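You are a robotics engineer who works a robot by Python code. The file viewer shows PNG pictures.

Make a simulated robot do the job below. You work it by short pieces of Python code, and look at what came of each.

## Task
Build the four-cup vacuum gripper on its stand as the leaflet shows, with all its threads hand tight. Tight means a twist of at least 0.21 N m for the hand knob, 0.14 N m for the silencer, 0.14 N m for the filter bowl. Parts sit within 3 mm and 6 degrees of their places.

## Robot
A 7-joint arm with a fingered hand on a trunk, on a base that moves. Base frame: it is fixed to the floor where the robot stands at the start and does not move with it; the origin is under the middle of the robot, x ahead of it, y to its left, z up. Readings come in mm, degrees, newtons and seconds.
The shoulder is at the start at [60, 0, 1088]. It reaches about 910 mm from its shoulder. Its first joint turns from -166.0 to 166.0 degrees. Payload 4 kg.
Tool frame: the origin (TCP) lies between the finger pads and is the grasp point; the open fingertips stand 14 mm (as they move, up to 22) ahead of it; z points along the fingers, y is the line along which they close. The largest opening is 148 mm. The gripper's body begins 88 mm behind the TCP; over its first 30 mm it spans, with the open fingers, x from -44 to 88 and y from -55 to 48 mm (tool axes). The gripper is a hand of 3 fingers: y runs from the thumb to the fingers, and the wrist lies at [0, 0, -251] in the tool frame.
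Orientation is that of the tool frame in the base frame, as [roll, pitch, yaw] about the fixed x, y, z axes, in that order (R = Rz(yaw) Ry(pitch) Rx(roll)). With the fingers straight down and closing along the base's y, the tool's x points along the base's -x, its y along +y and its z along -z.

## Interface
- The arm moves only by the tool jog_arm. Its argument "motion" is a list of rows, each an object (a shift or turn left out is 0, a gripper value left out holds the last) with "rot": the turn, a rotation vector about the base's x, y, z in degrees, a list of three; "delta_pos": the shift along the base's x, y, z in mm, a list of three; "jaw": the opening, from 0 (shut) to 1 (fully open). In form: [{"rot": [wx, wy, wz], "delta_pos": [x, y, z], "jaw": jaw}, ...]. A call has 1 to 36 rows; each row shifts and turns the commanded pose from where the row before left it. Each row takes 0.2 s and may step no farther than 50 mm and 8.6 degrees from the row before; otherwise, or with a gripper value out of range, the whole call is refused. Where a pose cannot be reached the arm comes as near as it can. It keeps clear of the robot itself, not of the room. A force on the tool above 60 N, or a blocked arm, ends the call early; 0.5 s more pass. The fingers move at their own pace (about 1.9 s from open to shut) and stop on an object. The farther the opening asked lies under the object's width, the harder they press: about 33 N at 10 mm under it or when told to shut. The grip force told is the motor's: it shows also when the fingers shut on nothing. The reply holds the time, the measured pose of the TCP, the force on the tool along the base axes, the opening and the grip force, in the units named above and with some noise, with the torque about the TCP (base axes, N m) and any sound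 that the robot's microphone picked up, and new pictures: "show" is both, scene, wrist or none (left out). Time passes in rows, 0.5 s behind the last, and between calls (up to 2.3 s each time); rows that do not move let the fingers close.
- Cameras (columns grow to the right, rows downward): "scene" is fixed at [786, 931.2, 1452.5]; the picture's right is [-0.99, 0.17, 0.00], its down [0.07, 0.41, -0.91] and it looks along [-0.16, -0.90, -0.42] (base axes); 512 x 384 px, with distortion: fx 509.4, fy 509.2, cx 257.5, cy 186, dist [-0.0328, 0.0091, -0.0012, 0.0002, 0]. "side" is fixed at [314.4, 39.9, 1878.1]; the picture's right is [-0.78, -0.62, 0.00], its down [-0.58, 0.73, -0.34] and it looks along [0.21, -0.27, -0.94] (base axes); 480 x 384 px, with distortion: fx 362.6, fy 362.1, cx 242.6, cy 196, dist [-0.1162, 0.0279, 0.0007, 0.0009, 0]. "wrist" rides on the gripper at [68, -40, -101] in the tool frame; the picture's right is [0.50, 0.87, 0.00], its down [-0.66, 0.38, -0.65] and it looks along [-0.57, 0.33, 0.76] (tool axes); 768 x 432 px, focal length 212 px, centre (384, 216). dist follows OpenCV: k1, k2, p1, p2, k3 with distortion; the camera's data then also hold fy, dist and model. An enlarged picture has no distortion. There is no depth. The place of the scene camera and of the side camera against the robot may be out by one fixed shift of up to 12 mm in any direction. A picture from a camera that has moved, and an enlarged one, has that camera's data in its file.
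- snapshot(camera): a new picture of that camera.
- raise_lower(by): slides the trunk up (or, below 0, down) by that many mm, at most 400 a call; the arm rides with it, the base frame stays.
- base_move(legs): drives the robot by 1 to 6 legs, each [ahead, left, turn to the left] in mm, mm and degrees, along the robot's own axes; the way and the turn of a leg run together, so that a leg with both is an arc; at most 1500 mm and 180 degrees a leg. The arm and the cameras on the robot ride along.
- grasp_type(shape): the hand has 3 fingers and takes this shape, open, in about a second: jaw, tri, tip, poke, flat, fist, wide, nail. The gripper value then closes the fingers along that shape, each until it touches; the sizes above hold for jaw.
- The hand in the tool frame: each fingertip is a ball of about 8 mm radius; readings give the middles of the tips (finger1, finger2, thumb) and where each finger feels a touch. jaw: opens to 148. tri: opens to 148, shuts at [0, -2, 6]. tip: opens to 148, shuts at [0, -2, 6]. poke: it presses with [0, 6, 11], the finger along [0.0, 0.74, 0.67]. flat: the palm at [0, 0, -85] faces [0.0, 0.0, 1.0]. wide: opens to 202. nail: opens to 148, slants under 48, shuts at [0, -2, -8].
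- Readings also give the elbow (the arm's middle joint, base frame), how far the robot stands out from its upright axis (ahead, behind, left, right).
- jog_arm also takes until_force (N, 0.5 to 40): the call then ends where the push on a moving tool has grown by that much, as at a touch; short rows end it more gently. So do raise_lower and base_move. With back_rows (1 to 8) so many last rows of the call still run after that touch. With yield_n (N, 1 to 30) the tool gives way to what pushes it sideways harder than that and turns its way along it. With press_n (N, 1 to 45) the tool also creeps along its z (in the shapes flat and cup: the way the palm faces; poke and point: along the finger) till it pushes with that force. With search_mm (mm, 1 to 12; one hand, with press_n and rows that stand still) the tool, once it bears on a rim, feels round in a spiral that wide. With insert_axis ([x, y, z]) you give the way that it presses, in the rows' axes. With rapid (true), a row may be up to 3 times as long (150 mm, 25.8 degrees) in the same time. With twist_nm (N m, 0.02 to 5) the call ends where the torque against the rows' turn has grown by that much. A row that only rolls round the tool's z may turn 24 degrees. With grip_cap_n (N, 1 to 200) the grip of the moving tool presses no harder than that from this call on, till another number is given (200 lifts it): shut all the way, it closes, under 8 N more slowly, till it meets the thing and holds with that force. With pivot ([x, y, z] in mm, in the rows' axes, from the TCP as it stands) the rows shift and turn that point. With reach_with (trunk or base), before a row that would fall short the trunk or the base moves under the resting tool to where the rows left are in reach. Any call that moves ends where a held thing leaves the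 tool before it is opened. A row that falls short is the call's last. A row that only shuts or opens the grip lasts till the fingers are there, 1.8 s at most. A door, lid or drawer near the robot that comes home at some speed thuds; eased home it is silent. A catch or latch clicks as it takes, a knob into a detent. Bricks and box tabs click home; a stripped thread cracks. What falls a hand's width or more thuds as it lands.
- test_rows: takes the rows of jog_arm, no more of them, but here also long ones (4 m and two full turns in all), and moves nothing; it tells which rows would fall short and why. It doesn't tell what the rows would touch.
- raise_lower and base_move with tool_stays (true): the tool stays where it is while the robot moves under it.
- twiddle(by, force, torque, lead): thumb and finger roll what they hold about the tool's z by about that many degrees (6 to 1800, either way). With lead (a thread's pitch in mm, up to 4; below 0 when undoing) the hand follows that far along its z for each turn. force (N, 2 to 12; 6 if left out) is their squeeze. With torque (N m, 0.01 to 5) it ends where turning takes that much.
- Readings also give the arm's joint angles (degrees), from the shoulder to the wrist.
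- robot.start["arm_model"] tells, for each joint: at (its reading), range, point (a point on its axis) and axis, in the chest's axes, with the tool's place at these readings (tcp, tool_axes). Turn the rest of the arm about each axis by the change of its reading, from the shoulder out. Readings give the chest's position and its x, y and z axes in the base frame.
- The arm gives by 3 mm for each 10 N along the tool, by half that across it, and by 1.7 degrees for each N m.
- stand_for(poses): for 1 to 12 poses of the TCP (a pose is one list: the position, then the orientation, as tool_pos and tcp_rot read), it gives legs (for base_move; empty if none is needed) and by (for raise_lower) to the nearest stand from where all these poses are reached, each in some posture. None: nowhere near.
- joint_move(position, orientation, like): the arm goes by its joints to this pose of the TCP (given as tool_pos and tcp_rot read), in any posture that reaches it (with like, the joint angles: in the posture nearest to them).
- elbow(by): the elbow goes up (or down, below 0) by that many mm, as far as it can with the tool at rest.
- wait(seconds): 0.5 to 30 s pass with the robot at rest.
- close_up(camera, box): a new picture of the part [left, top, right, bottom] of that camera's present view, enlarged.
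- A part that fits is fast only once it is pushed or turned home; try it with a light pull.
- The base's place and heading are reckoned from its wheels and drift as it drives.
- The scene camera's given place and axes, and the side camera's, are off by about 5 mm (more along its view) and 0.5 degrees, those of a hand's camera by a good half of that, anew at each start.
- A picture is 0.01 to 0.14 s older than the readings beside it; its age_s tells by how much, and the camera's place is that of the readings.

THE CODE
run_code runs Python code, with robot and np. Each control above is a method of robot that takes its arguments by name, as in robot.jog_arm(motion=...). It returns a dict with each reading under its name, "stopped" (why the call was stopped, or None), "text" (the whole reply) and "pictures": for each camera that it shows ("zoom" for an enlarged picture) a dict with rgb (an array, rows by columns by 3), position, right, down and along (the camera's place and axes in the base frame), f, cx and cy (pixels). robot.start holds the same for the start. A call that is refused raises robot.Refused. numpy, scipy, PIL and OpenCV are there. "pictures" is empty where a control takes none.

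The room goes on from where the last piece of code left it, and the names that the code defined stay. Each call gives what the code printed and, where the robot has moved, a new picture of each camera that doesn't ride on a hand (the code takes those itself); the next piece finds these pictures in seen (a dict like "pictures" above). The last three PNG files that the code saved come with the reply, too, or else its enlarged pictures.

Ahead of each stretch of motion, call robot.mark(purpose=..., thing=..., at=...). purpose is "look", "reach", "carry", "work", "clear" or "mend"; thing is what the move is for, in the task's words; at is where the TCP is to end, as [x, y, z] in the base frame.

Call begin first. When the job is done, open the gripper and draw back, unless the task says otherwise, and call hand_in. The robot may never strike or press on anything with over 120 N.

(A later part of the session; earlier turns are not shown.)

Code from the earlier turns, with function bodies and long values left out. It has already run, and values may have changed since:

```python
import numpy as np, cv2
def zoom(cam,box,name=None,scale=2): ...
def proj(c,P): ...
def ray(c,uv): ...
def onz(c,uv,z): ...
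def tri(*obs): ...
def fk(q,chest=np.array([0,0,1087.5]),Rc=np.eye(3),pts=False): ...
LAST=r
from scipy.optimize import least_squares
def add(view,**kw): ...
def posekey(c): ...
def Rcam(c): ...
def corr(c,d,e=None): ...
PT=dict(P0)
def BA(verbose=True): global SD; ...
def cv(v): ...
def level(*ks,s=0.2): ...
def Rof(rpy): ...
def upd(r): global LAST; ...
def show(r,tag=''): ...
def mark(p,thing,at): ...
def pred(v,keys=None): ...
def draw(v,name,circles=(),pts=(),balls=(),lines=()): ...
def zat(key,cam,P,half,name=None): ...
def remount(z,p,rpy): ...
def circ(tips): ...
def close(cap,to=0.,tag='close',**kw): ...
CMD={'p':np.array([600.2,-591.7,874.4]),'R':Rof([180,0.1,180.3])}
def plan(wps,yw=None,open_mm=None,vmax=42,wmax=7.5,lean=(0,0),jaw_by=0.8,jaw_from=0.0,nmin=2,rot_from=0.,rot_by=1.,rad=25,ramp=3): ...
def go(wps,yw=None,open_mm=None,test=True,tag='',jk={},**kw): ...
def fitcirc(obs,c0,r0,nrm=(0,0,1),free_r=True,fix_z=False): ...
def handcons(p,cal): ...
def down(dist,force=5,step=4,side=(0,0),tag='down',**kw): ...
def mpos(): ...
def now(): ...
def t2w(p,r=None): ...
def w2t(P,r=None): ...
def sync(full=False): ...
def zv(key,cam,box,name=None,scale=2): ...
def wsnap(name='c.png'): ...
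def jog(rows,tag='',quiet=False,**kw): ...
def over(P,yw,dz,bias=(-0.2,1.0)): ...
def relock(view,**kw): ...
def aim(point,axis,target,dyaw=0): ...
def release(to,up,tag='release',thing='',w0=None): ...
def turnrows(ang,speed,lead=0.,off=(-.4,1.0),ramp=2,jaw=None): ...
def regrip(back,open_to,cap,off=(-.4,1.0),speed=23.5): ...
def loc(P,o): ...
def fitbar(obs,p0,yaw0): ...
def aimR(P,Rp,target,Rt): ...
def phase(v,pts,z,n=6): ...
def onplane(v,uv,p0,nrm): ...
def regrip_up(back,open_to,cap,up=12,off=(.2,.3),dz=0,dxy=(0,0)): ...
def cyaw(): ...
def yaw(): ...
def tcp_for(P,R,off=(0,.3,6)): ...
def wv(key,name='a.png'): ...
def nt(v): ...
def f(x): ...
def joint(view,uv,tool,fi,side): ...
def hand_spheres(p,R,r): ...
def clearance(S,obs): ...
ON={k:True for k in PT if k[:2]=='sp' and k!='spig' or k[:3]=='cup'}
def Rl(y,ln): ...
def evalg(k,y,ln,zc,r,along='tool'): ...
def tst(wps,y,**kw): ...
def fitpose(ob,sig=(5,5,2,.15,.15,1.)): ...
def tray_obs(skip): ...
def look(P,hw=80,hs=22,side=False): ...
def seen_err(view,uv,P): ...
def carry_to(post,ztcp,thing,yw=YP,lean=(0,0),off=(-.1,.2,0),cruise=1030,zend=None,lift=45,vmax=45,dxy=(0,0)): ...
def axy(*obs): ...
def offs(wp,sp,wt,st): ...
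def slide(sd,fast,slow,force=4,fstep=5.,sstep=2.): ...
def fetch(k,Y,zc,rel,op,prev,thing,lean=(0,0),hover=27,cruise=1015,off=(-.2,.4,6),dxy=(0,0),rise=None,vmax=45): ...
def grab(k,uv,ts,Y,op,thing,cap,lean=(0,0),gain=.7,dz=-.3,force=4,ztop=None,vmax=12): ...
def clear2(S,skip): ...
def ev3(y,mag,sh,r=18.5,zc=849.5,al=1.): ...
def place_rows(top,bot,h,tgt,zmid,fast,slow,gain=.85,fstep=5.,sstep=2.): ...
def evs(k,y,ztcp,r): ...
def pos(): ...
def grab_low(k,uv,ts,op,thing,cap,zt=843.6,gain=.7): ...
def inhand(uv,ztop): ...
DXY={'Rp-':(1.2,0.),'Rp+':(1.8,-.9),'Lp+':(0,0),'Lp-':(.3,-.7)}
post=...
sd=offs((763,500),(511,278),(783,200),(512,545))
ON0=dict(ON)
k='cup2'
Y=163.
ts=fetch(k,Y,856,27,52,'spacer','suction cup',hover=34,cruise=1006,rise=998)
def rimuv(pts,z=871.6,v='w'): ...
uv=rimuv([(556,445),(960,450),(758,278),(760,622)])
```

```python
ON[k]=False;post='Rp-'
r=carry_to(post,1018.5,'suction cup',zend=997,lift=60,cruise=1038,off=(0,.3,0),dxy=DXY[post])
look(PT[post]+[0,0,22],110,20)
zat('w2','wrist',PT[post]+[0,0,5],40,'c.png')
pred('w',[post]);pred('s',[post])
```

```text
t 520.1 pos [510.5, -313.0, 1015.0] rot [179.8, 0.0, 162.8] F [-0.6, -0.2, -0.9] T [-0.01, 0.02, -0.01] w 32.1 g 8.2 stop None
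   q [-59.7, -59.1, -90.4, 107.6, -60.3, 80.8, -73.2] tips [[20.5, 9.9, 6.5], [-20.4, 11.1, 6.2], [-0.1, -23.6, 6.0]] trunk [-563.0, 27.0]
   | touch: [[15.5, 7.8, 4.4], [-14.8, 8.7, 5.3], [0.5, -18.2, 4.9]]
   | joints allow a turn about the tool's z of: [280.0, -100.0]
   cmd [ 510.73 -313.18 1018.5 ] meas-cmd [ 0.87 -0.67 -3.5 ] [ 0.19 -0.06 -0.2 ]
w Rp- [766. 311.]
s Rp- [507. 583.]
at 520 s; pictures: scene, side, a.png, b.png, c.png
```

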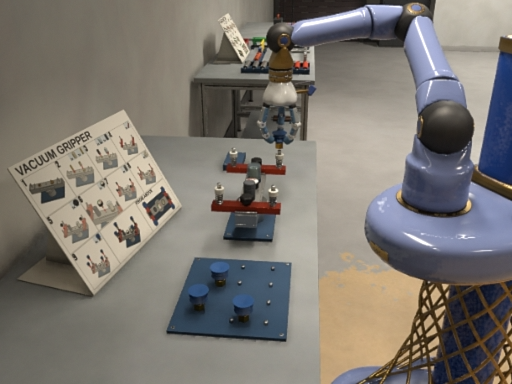

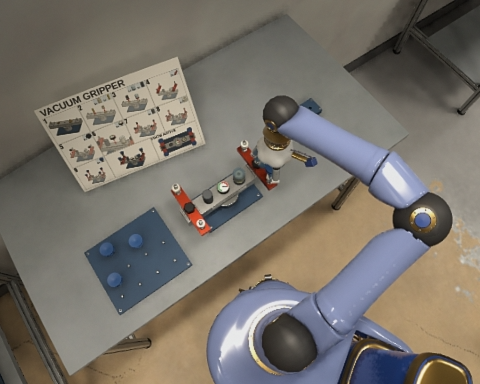

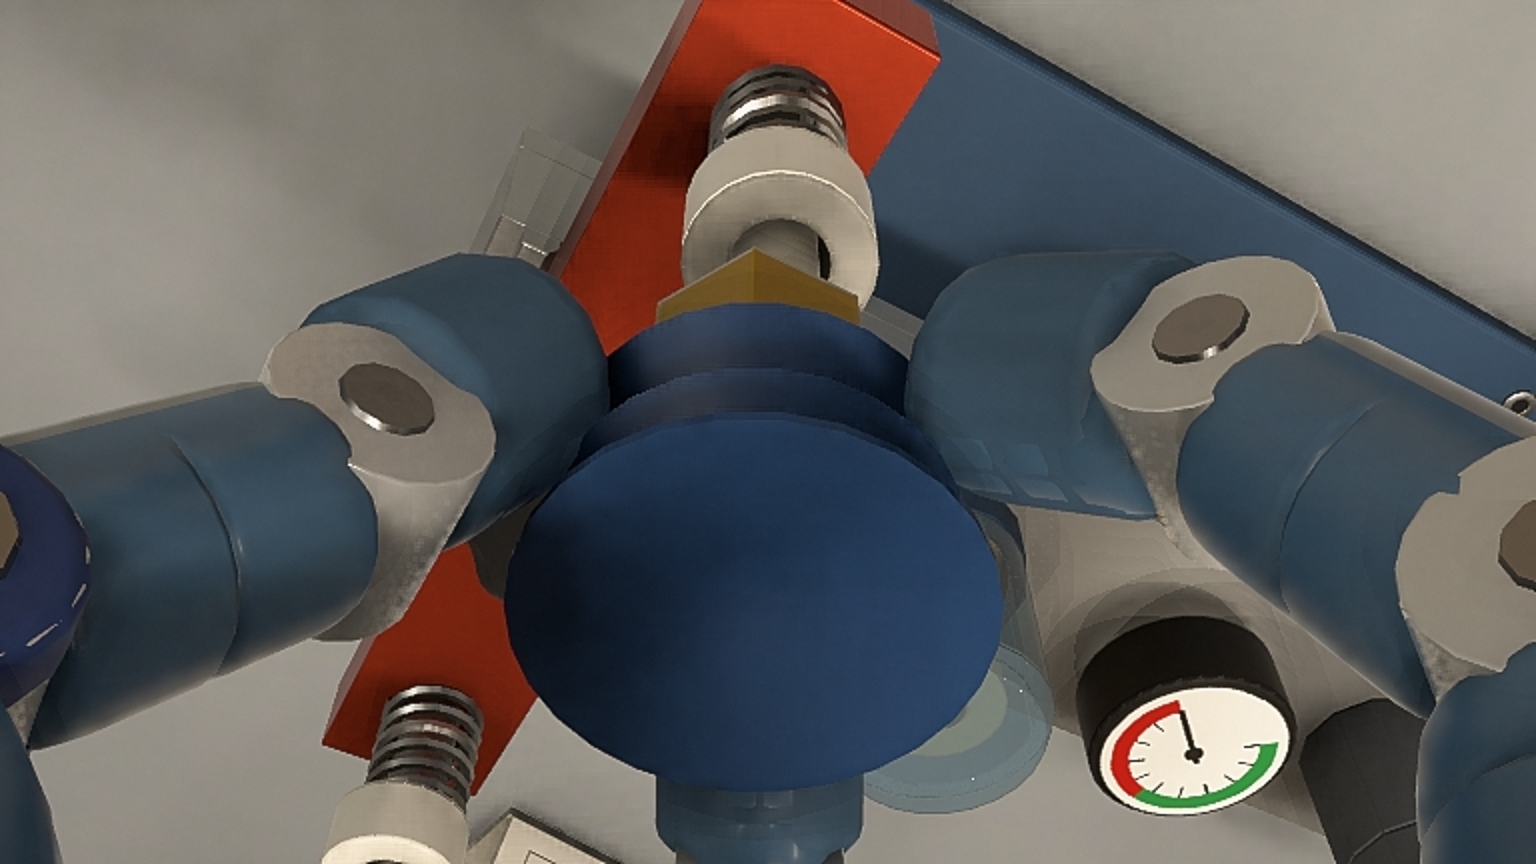

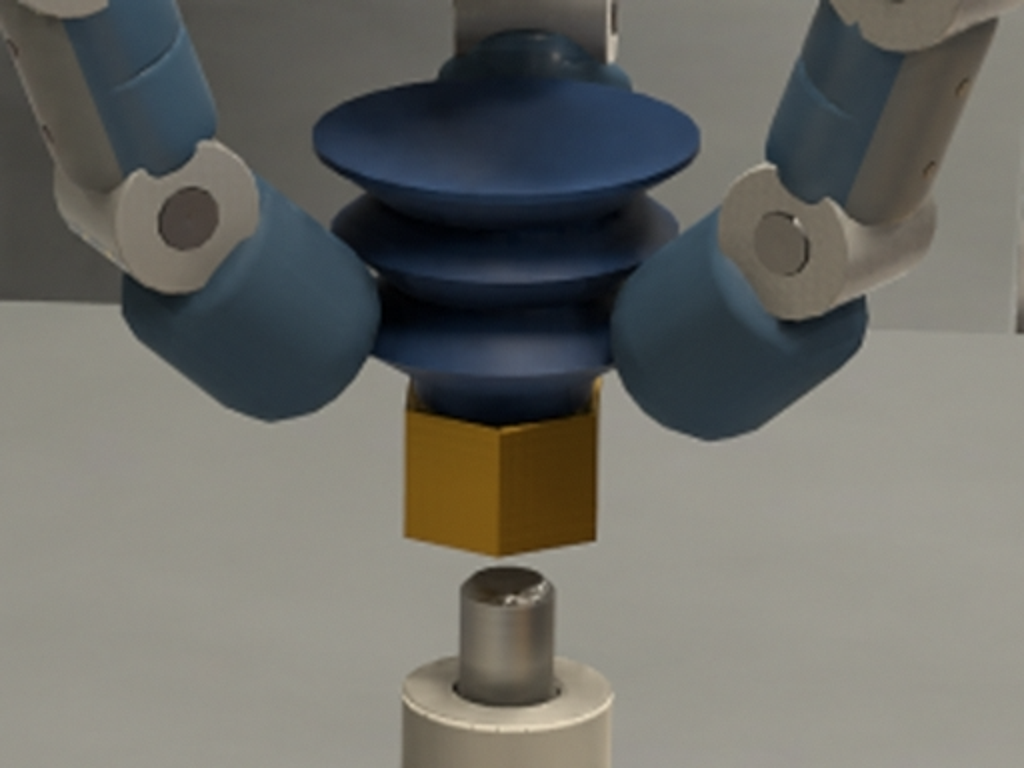

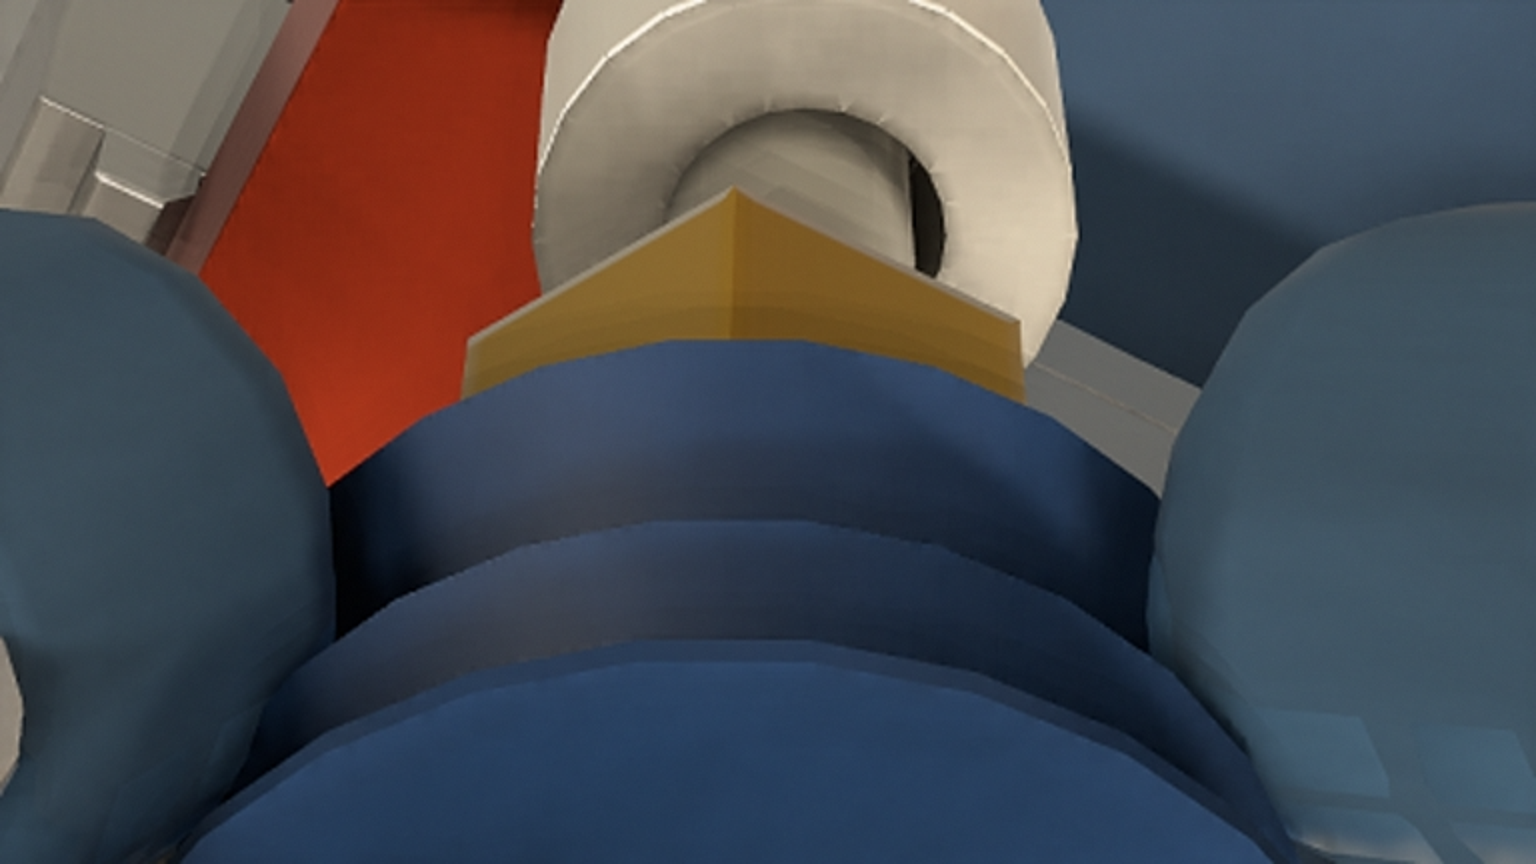

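```python
def offs2(wp,sp,wt,st):
    a=axy(('w2',wp),('s',sp));t=axy(('w2',wt),('s',st));print('part',np.round(a,2),'target',np.round(t,2),'move',np.round(t-a,2),'part-cmd',np.round(a-CMD['p'][:2],2));return t-a
sd=offs2((743.5,450),(501,525),(790.5,200),(507,600))
mark('work','suction cup',np.r_[CMD['p'][:2]+sd,997])
rows=[{'delta_pos':[float(sd[0]*.85),float(sd[1]*.85),-1.]},{'delta_pos':[0,0,-2.]}]+[{'delta_pos':[0,0,-2.5]}]*6+[{'delta_pos':[0,0,-1.5]}]*5
r=jog(rows,until_force=8)
look(PT[post]+[0,0,5],110,22)
```

```text
part [ 510.64 -313.96] target [ 510.29 -312.  ] move [-0.35  1.96] part-cmd [-0.09 -0.78]
 t 523.1 pos [509.6, -311.8, 997.7] rot [180.0, -0.1, 162.7] F [-0.3, -0.6, 2.0] T [-0.03, -0.02, -0.01] w 33.6 g 12.2 stop stopped in row 13: the force on the tool changed by as much as was asked; the commanded pose now lies on the row's line, as far along as the tool got
   q [-60.0, -59.9, -92.1, 109.4, -61.9, 78.7, -72.0] tips [[20.2, 11.2, 4.8], [-19.4, 11.0, 4.6], [0.3, -23.1, 5.0]] trunk [-563.0, 27.0]
   | touch: [[15.7, 8.3, 4.9], [-15.3, 8.0, 5.1], [0.6, -19.3, 5.4]]
   | joints allow a turn about the tool's z of: [280.0, -100.0]
   | heard: snap
   | stopped in row 13: the force on the tool changed by as much as was asked; the commanded pose now lies on the row's line, as far along as the tool got
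   cmd [ 510.43 -311.51  997.7 ] meas-cmd [ 0.27 -1.14  0.  ] [ 0.03  0.1  -0.3 ]
at 523 s; pictures: scene, side, a.png, b.png
```

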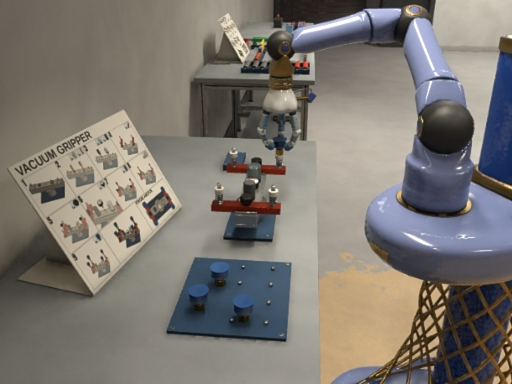

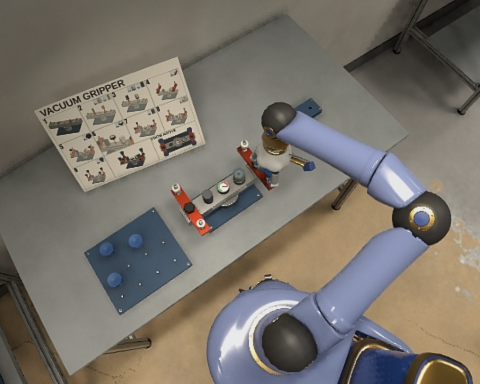

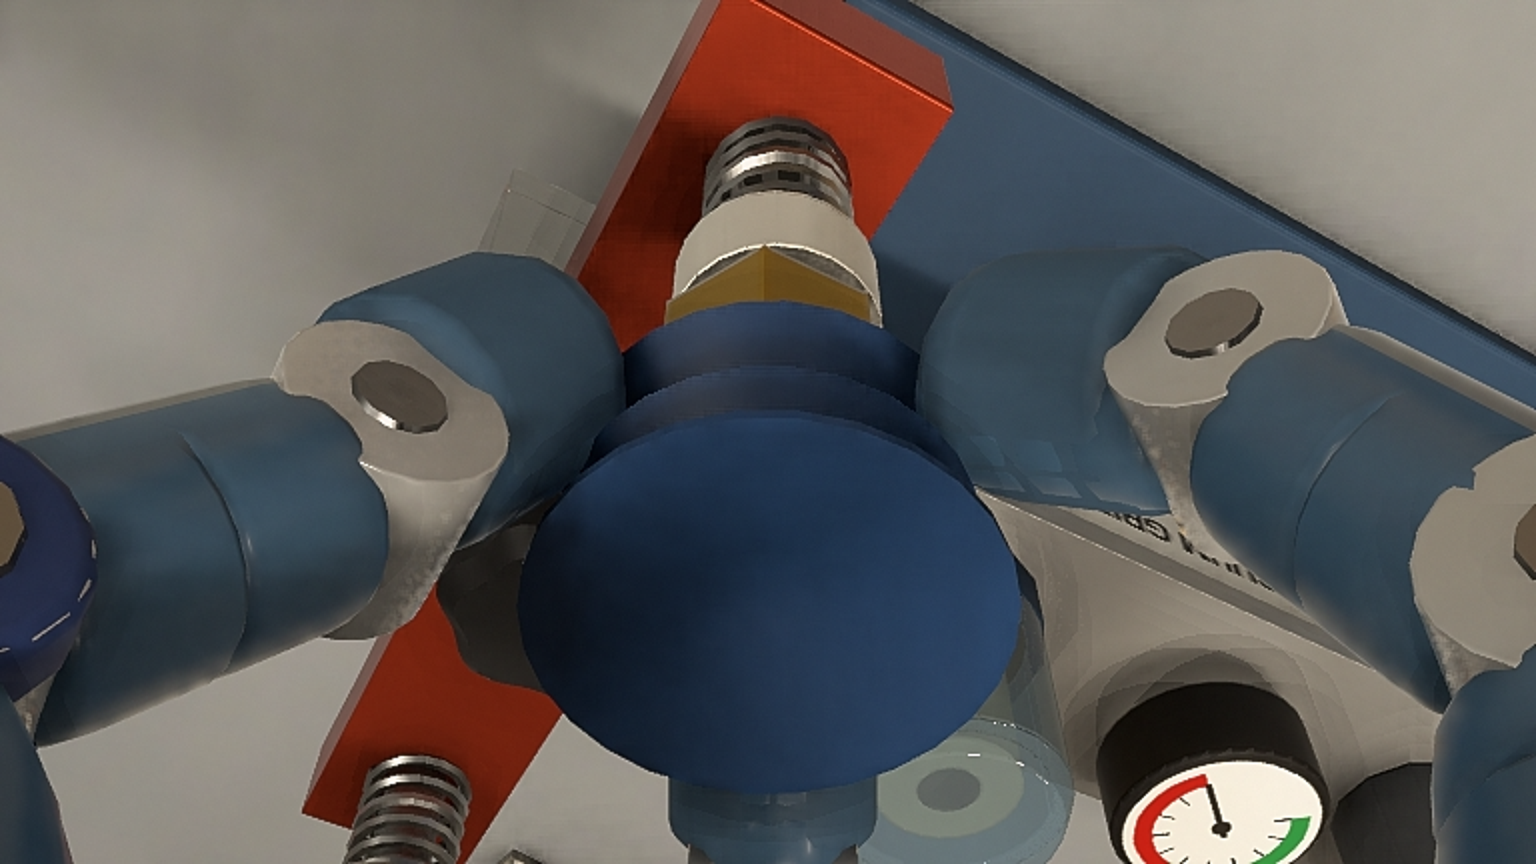

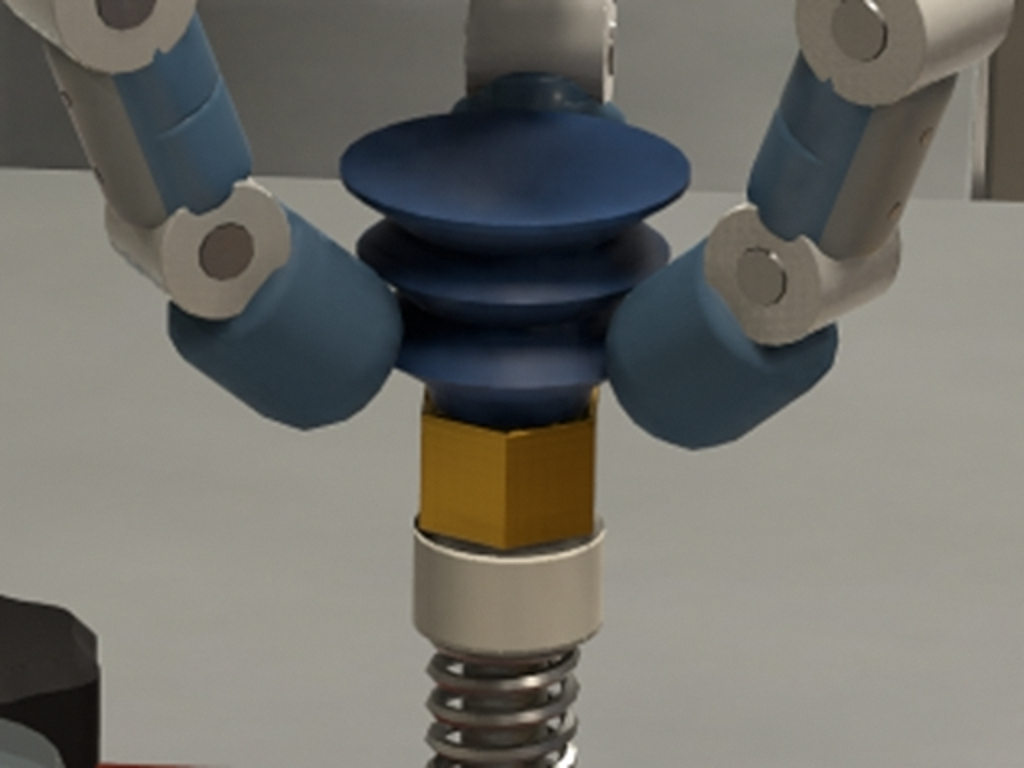

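```python
def pull(thing):
    z0=mpos()[2];fz=LAST['ft_force'][2]
    mark('work',thing,CMD['p'])
    r=jog([{'delta_pos':[0,0,1.]}]*6,quiet=True,until_force=max(3.5,fz+3.5))
    ok=bool(r['stopped']) and mpos()[2]-z0<2.5
    print('pull',r['tool_pos'],r['ft_force'],r['stopped'],'holds' if ok else 'CHECK',[l for l in r['text'].split('\n') if 'heard' in l]);return ok
if pull('suction cup'):
    k='cup1';Y=163.
    ts=fetch(k,Y,857,51,52,'suction cup','suction cup',hover=34,cruise=1028,rise=1027)
    look(PT[k]+[0,0,-5],110,28)
    pred('w',[k]);pred('s',[k])
    zat('s2','scene',PT['Rp-'],25,'c.png')
```

```text
pull [509.5, -310.5, 998.8] [0.8, -2.2, -3.4] stopped in row 5: the force on the tool changed by as much as was asked; the commanded pose now lies on the row's line, as far along as the tool got holds []
off [508.1, -309.2, 1026.5] [0.9, -0.1, 0.2] 50.5 None
 t 529.7 pos [710.4, 56.0, 898.5] rot [-179.9, -0.2, 162.7] F [-0.1, 1.2, 0.7] T [-0.05, 0.04, 0.01] w 50.9 g 0.1 stop None
   q [-127.4, -62.5, -113.4, 99.2, -63.7, 65.2, -23.0] tips [[28.5, 16.7, 6.6], [-30.7, 17.1, 5.2], [0.0, -33.6, 6.5]] trunk [-563.0, 27.0]
   | joints allow a turn about the tool's z of: [210.0, -150.0]
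   cmd [711.19  52.58 897.  ] meas-cmd [0.31 2.57 1.5 ] [-0.04  0.22 -0.3 ]
w cup1 [768. 458.]
s cup1 [510. 345.]
at 530 s; pictures: scene, side, a.png, b.png, c.png
```

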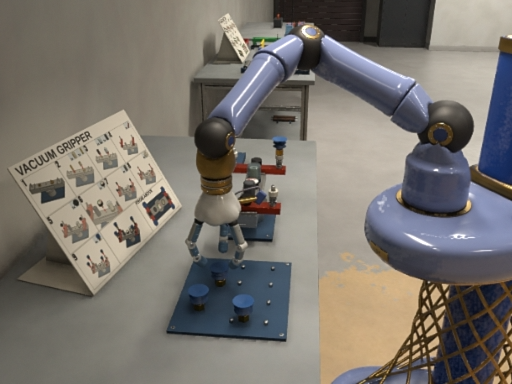

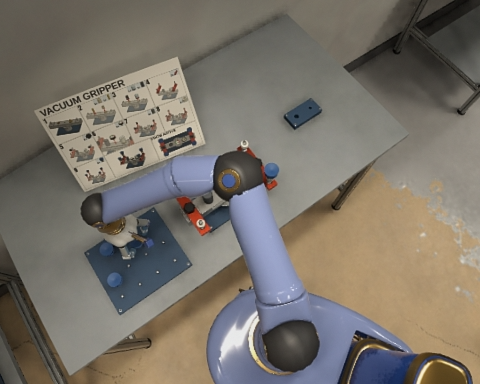

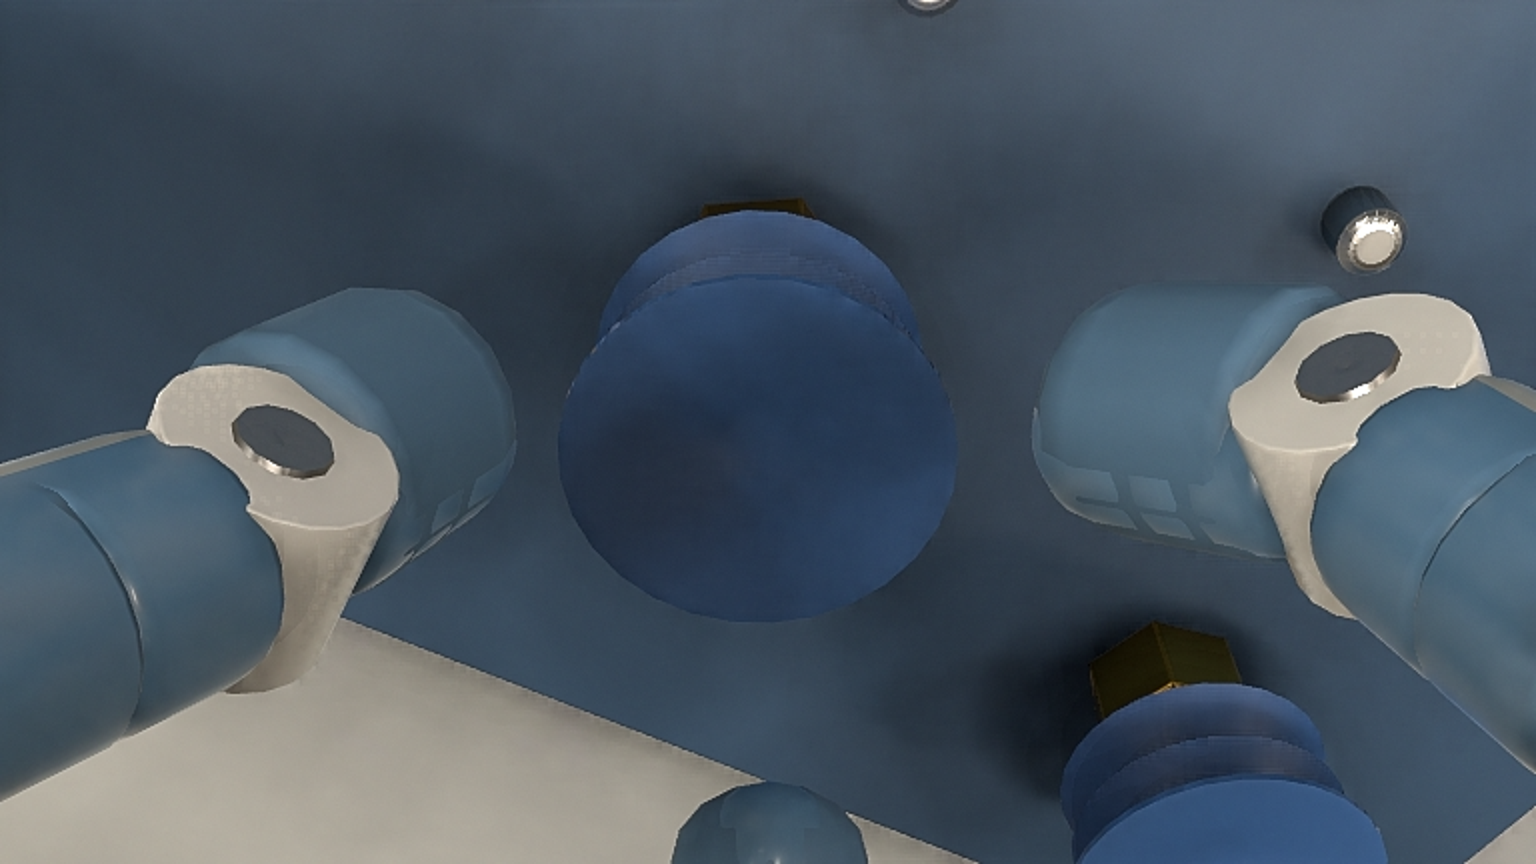

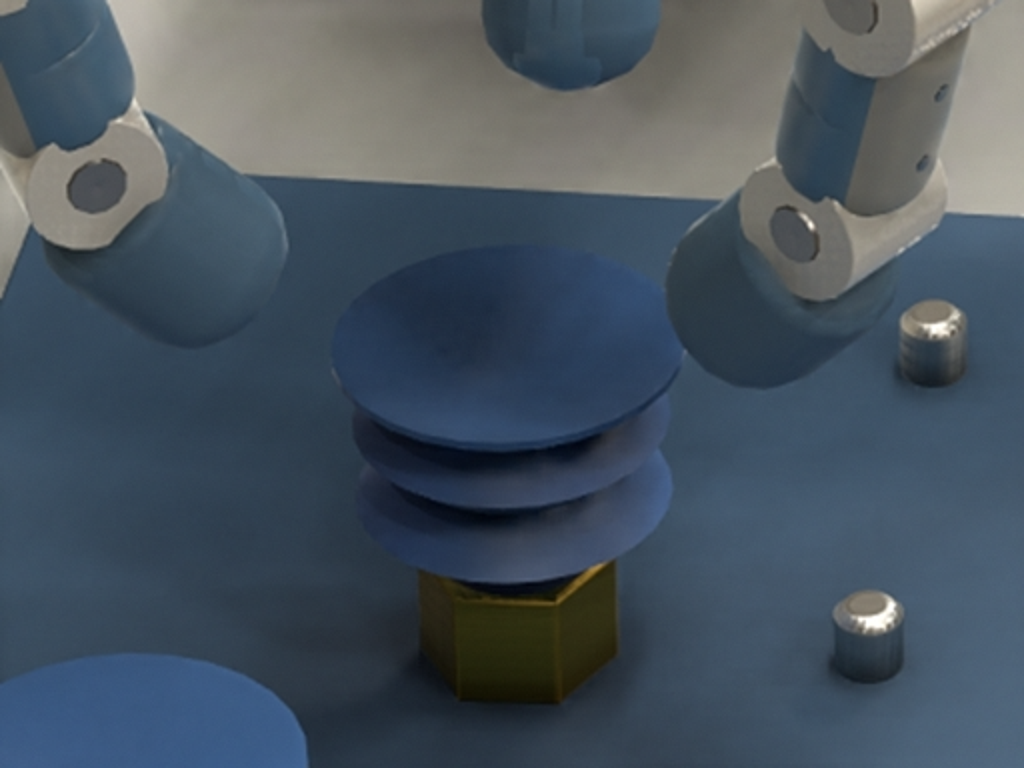

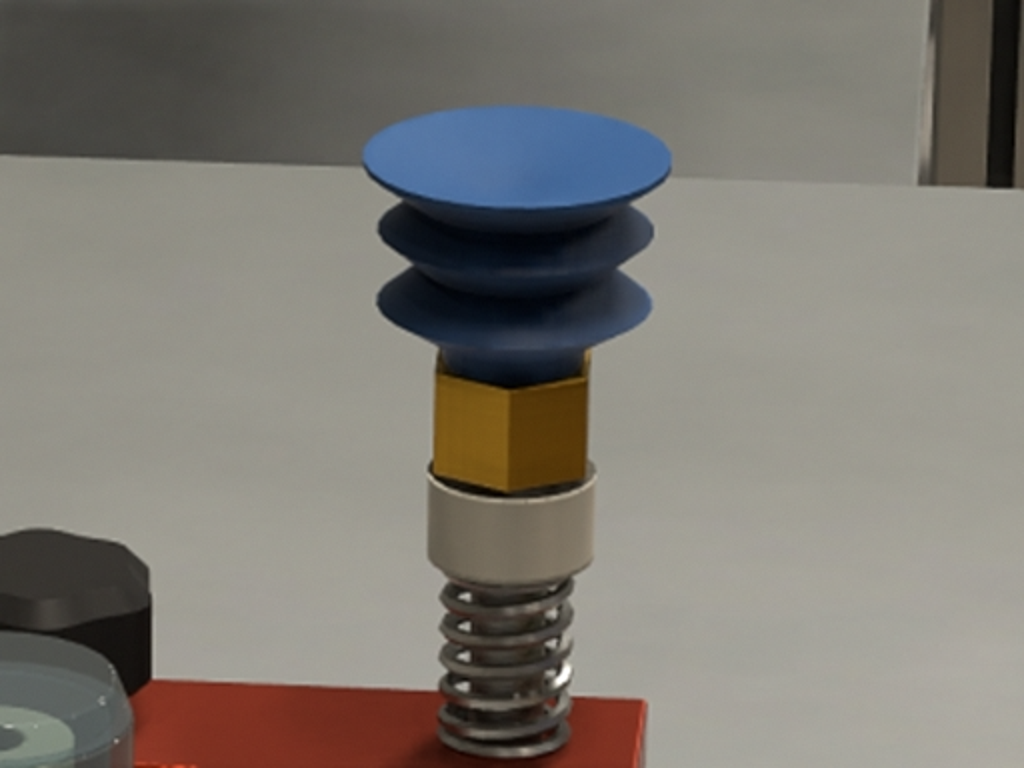

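```python
uv=rimuv([(558,450),(957,455),(758,280),(758,622)])
r=grab(k,uv,ts,Y,50,'suction cup',12,gain=.5,dz=-1.5,ztop=871.6)
zg=mpos()[2]
def cuplook(post):
    look(PT[post]+[0,0,22],110,20);zat('w2','wrist',PT[post]+[0,0,5],40,'c.png')
if not r['stopped'] and 28<r['width']<38:
    ON[k]=False;post='Rp+'
    r=carry_to(post,979.4+(zg-830.2)+10,'suction cup',zend=997,lift=60,cruise=1040,off=(0,.3,0),dxy=DXY[post])
    cuplook(post)
```

```text
rim [712.76  52.13  20.02]
seen-map [ 1.27 -0.78  0.  ]
 t 531.7 pos [710.5, 53.4, 861.3] rot [-180.0, -0.1, 162.7] F [0.1, 0.2, -0.2] T [0.04, -0.01, -0.02] w 50.2 g 0.1 stop None
   q [-128.5, -65.6, -116.6, 99.4, -67.1, 62.1, -21.7] tips [[27.4, 17.0, 6.5], [-28.6, 16.8, 6.0], [0.0, -33.6, 6.5]] trunk [-563.0, 27.0]
   | joints allow a turn about the tool's z of: [210.0, -150.0]
   cmd [711.76  51.68 861.5 ] meas-cmd [-0.16  0.87 -0.2 ] [ 0.03  0.1  -0.3 ]
 t 533.4 pos [710.7, 53.4, 861.1] rot [-180.0, -0.1, 162.7] F [-0.4, -0.3, 0.5] T [0.0, 0.0, -0.03] w 31.4 g 11.5 stop None
   q [-128.5, -65.6, -116.6, 99.4, -67.2, 62.0, -21.7] tips [[20.0, 12.2, 6.6], [-20.2, 11.5, 5.4], [-0.5, -22.2, 4.9]] trunk [-563.0, 27.0]
   | mean force: [0.06, 0.08, 0.36]
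   | touch: [[16.3, 10.1, 5.1], [-14.8, 9.9, 4.3], [0.0, -16.7, 5.4]]
   | joints allow a turn about the tool's z of: [210.0, -150.0]
   cmd [711.76  51.68 861.5 ] meas-cmd [ 0.04  0.87 -0.4 ] [ 0.03  0.1  -0.3 ]
(array([0.09, 0.75]), np.float64(22.96244235143706))
 t 537.1 pos [629.4, -344.0, 1020.1] rot [180.0, -0.2, 162.7] F [-0.4, 0.7, -0.5] T [-0.05, 0.02, -0.03] w 31.4 g 12.4 stop None
   q [-83.9, -61.3, -101.8, 80.0, -59.6, 84.7, -78.5] tips [[20.0, 12.2, 6.6], [-19.4, 12.2, 5.4], [-0.5, -22.2, 4.9]] trunk [-563.0, 27.0]
   | touch: [[16.3, 9.9, 4.7], [-16.1, 9.9, 5.4], [-0.6, -17.1, 4.5]]
   | joints allow a turn about the tool's z of: [270.0, -100.0]
   cmd [ 629.89 -346.7  1020.3 ] meas-cmd [ 0.61  1.85 -0.2 ] [ 0.06  0.19 -0.3 ]
at 537 s; pictures: scene, side, a.png, b.png, c.png
```

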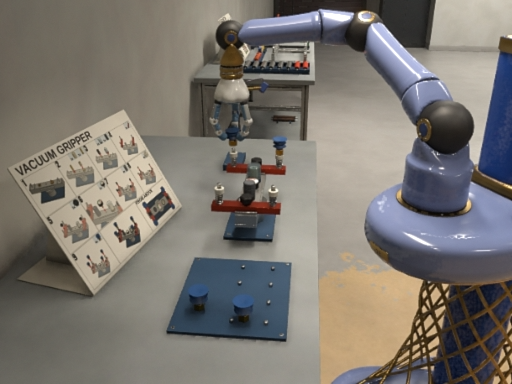

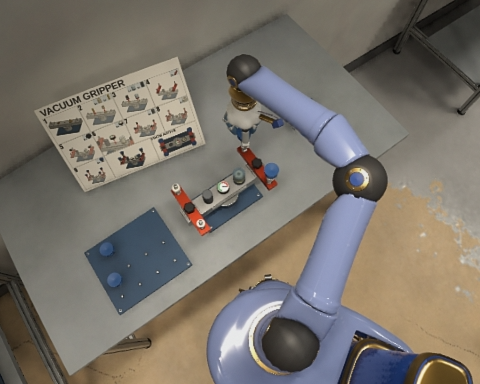

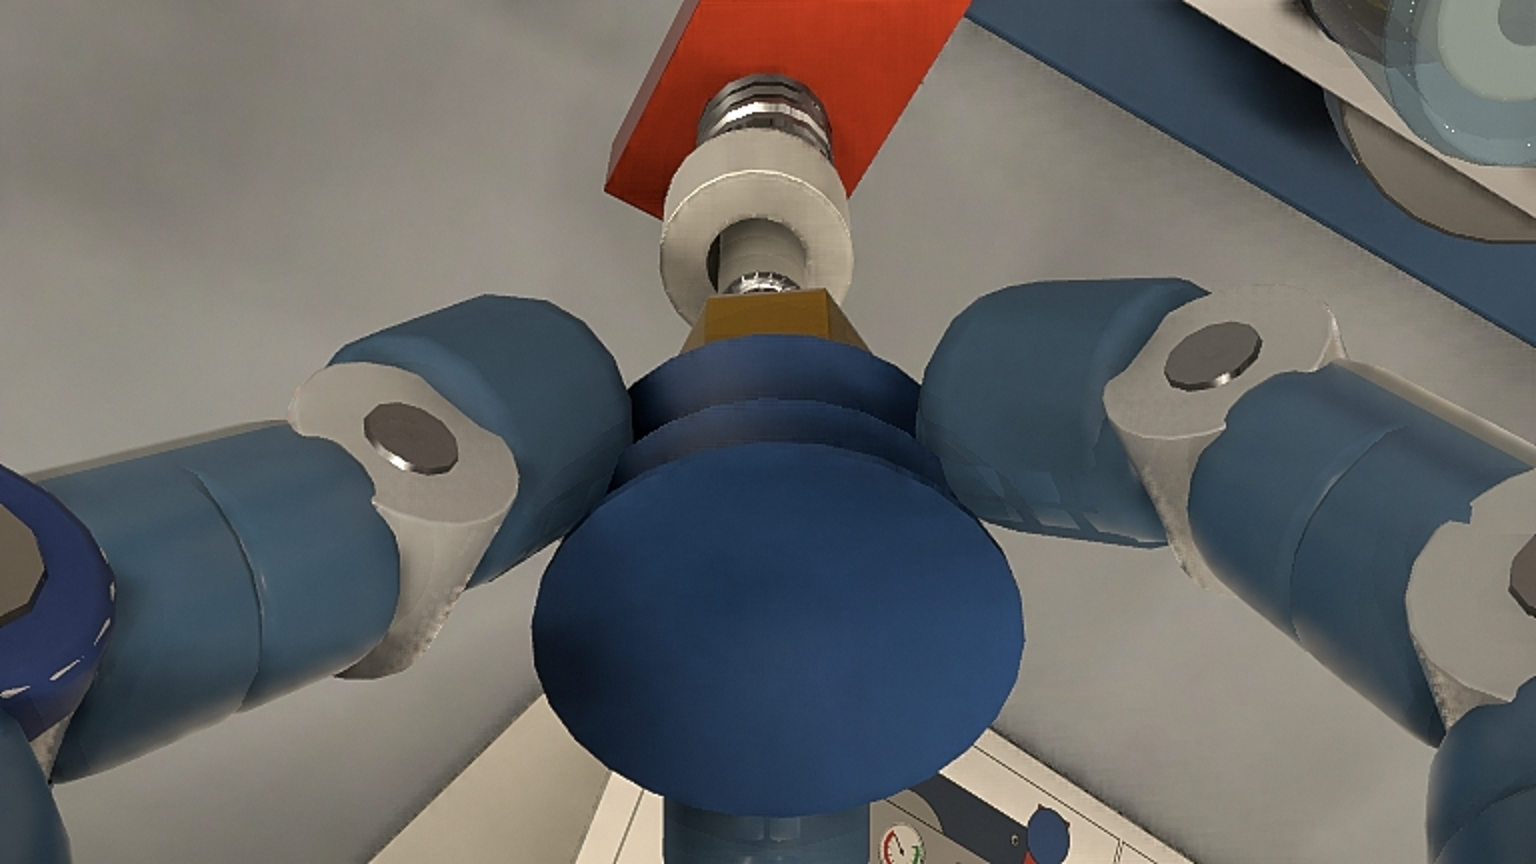

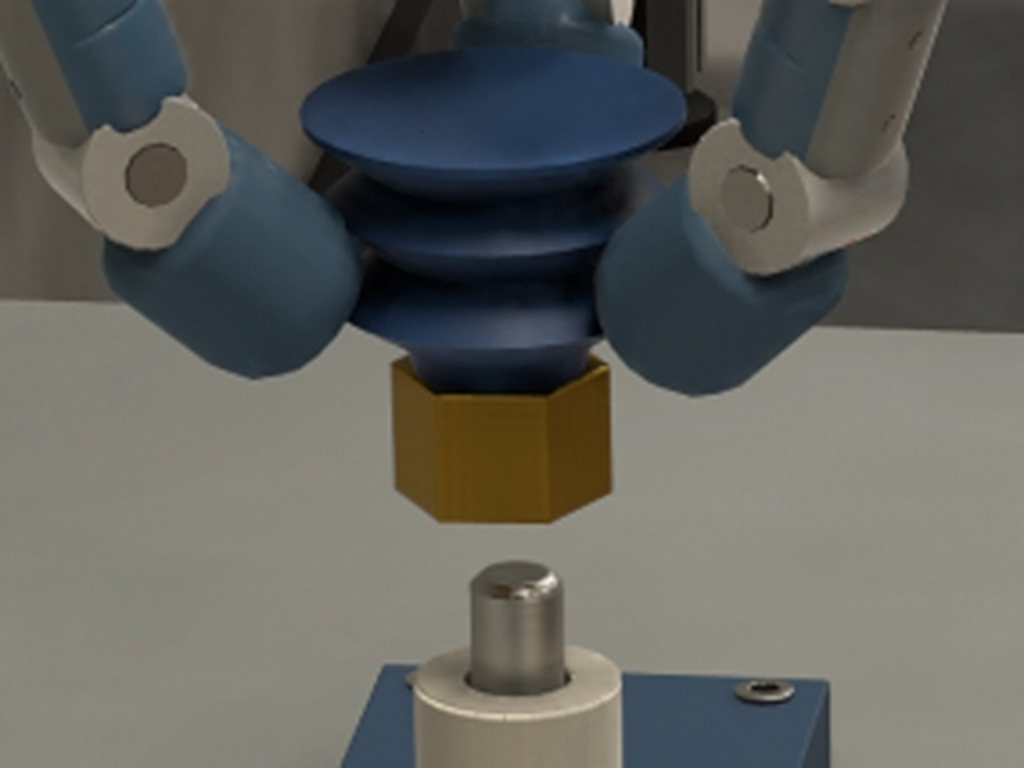

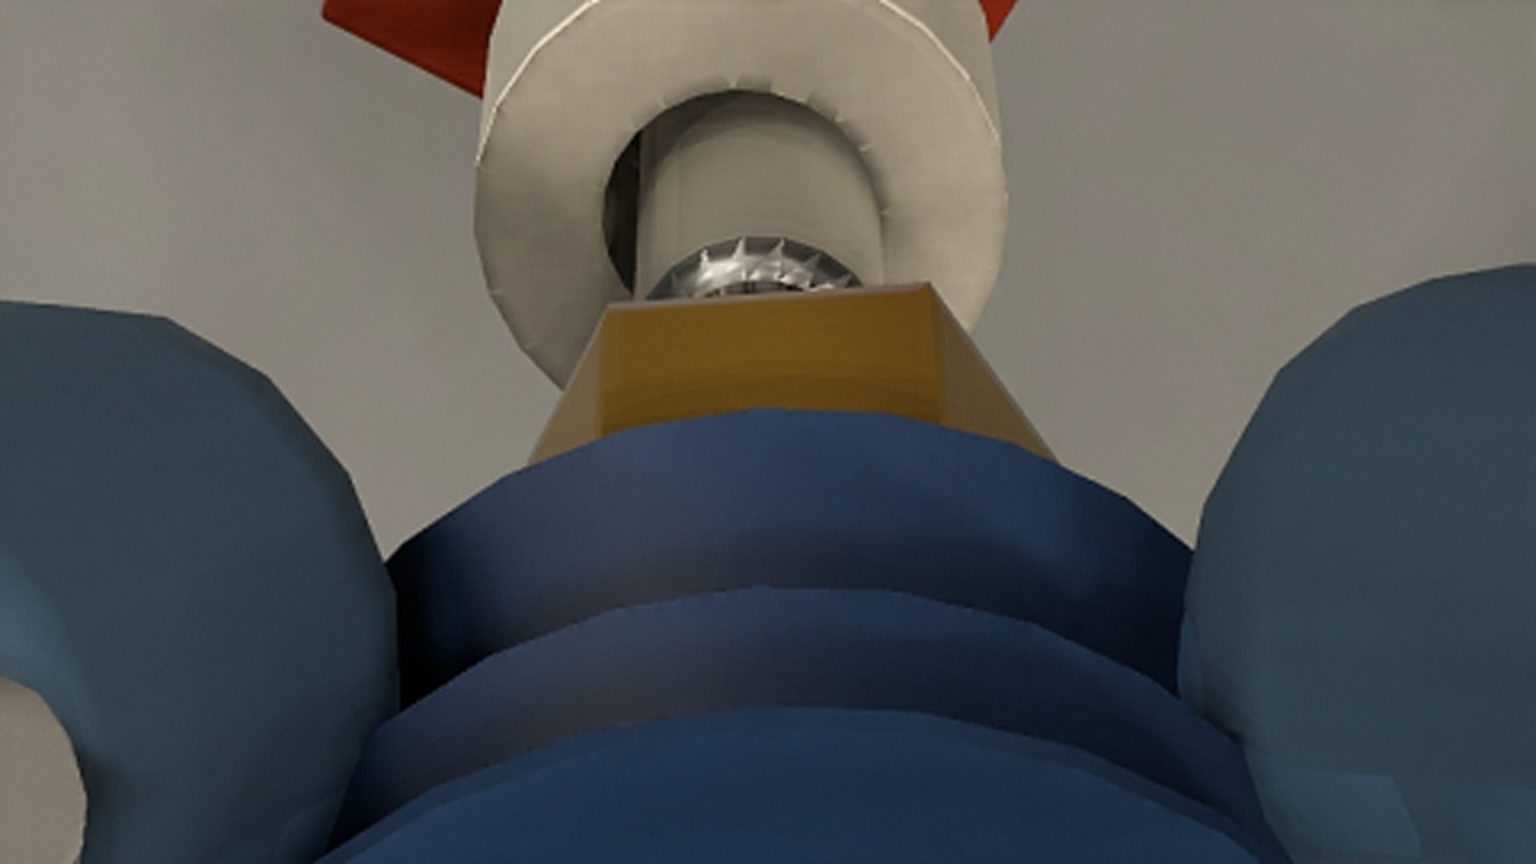

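```python
def hexuv(a,b,z,v='w2'):
    c=cv(v);A=onz(c,a,z);B=onz(c,b,z);d=B-A;L=np.linalg.norm(d);n=np.array([-d[1],d[0],0])/L
    if n@(A-c['position'])<0:n=-n
    C=(A+B)/2+n*L*.866;print('hex side',round(L,2),'centre',np.round(C,2),proj(c,C));return proj(c,C)
def pushcup(sd,gain=.8):
    h=mpos()[2]-(966.9+zg-830.2)
    mark('work','suction cup',np.r_[CMD['p'][:2]+sd,mpos()[2]-h])
    n=int(np.ceil((h-5)/2.5))
    rows=[{'delta_pos':[float(sd[0]*gain),float(sd[1]*gain),-1.]},{'delta_pos':[0,0,-2.]}]+[{'delta_pos':[0,0,-(h-5)/n]}]*n+[{'delta_pos':[0,0,-1.5]}]*7
    r=jog(rows,until_force=8);return 'snap' in r['text']
uv=hexuv((608,306),(930,283),pos()[2]-(zg-830.2))
sd=offs2(uv,(503,490),(760,260),(517,595))
ok=pushcup(sd)
if ok: ok=pull('suction cup')
look(PT[post]+[0,0,5],110,22)
```

```text
hex side 11.56 centre [ 630.74 -344.91  989.  ] [788.41 535.84]
part [ 630.55 -344.96] target [ 629.14 -346.29] move [-1.4  -1.33] part-cmd [0.65 1.74]
 t 540.3 pos [628.9, -346.3, 999.8] rot [180.0, -0.1, 162.7] F [0.3, 0.1, 2.7] T [0.05, -0.05, 0.01] w 31.7 g 12.2 stop stopped in row 14: the force on the tool changed by as much as was asked; the commanded pose now lies on the row's line, as far along as the tool got
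   q [-83.4, -62.7, -102.9, 81.7, -60.9, 82.5, -77.9] tips [[19.8, 13.5, 6.1], [-19.4, 12.2, 5.4], [-0.5, -22.2, 4.9]] trunk [-563.0, 27.0]
   | touch: [[14.6, 11.3, 4.6], [-15.7, 10.0, 4.8], [-0.3, -16.0, 4.8]]
   | joints allow a turn about the tool's z of: [270.0, -100.0]
   | heard: snap
   | stopped in row 14: the force on the tool changed by as much as was asked; the commanded pose now lies on the row's line, as far along as the tool got
   cmd [ 628.77 -347.76  999.8 ] meas-cmd [1.23 0.61 0.  ] [ 0.03  0.1  -0.3 ]
pull [629.1, -346.5, 1000.3] [0.0, 0.8, -4.2] stopped in row 6: the force on the tool changed by as much as was asked; the commanded pose now lies on the row's line, as far along as the tool got holds []
at 542 s; pictures: scene, side, a.png, b.png
```

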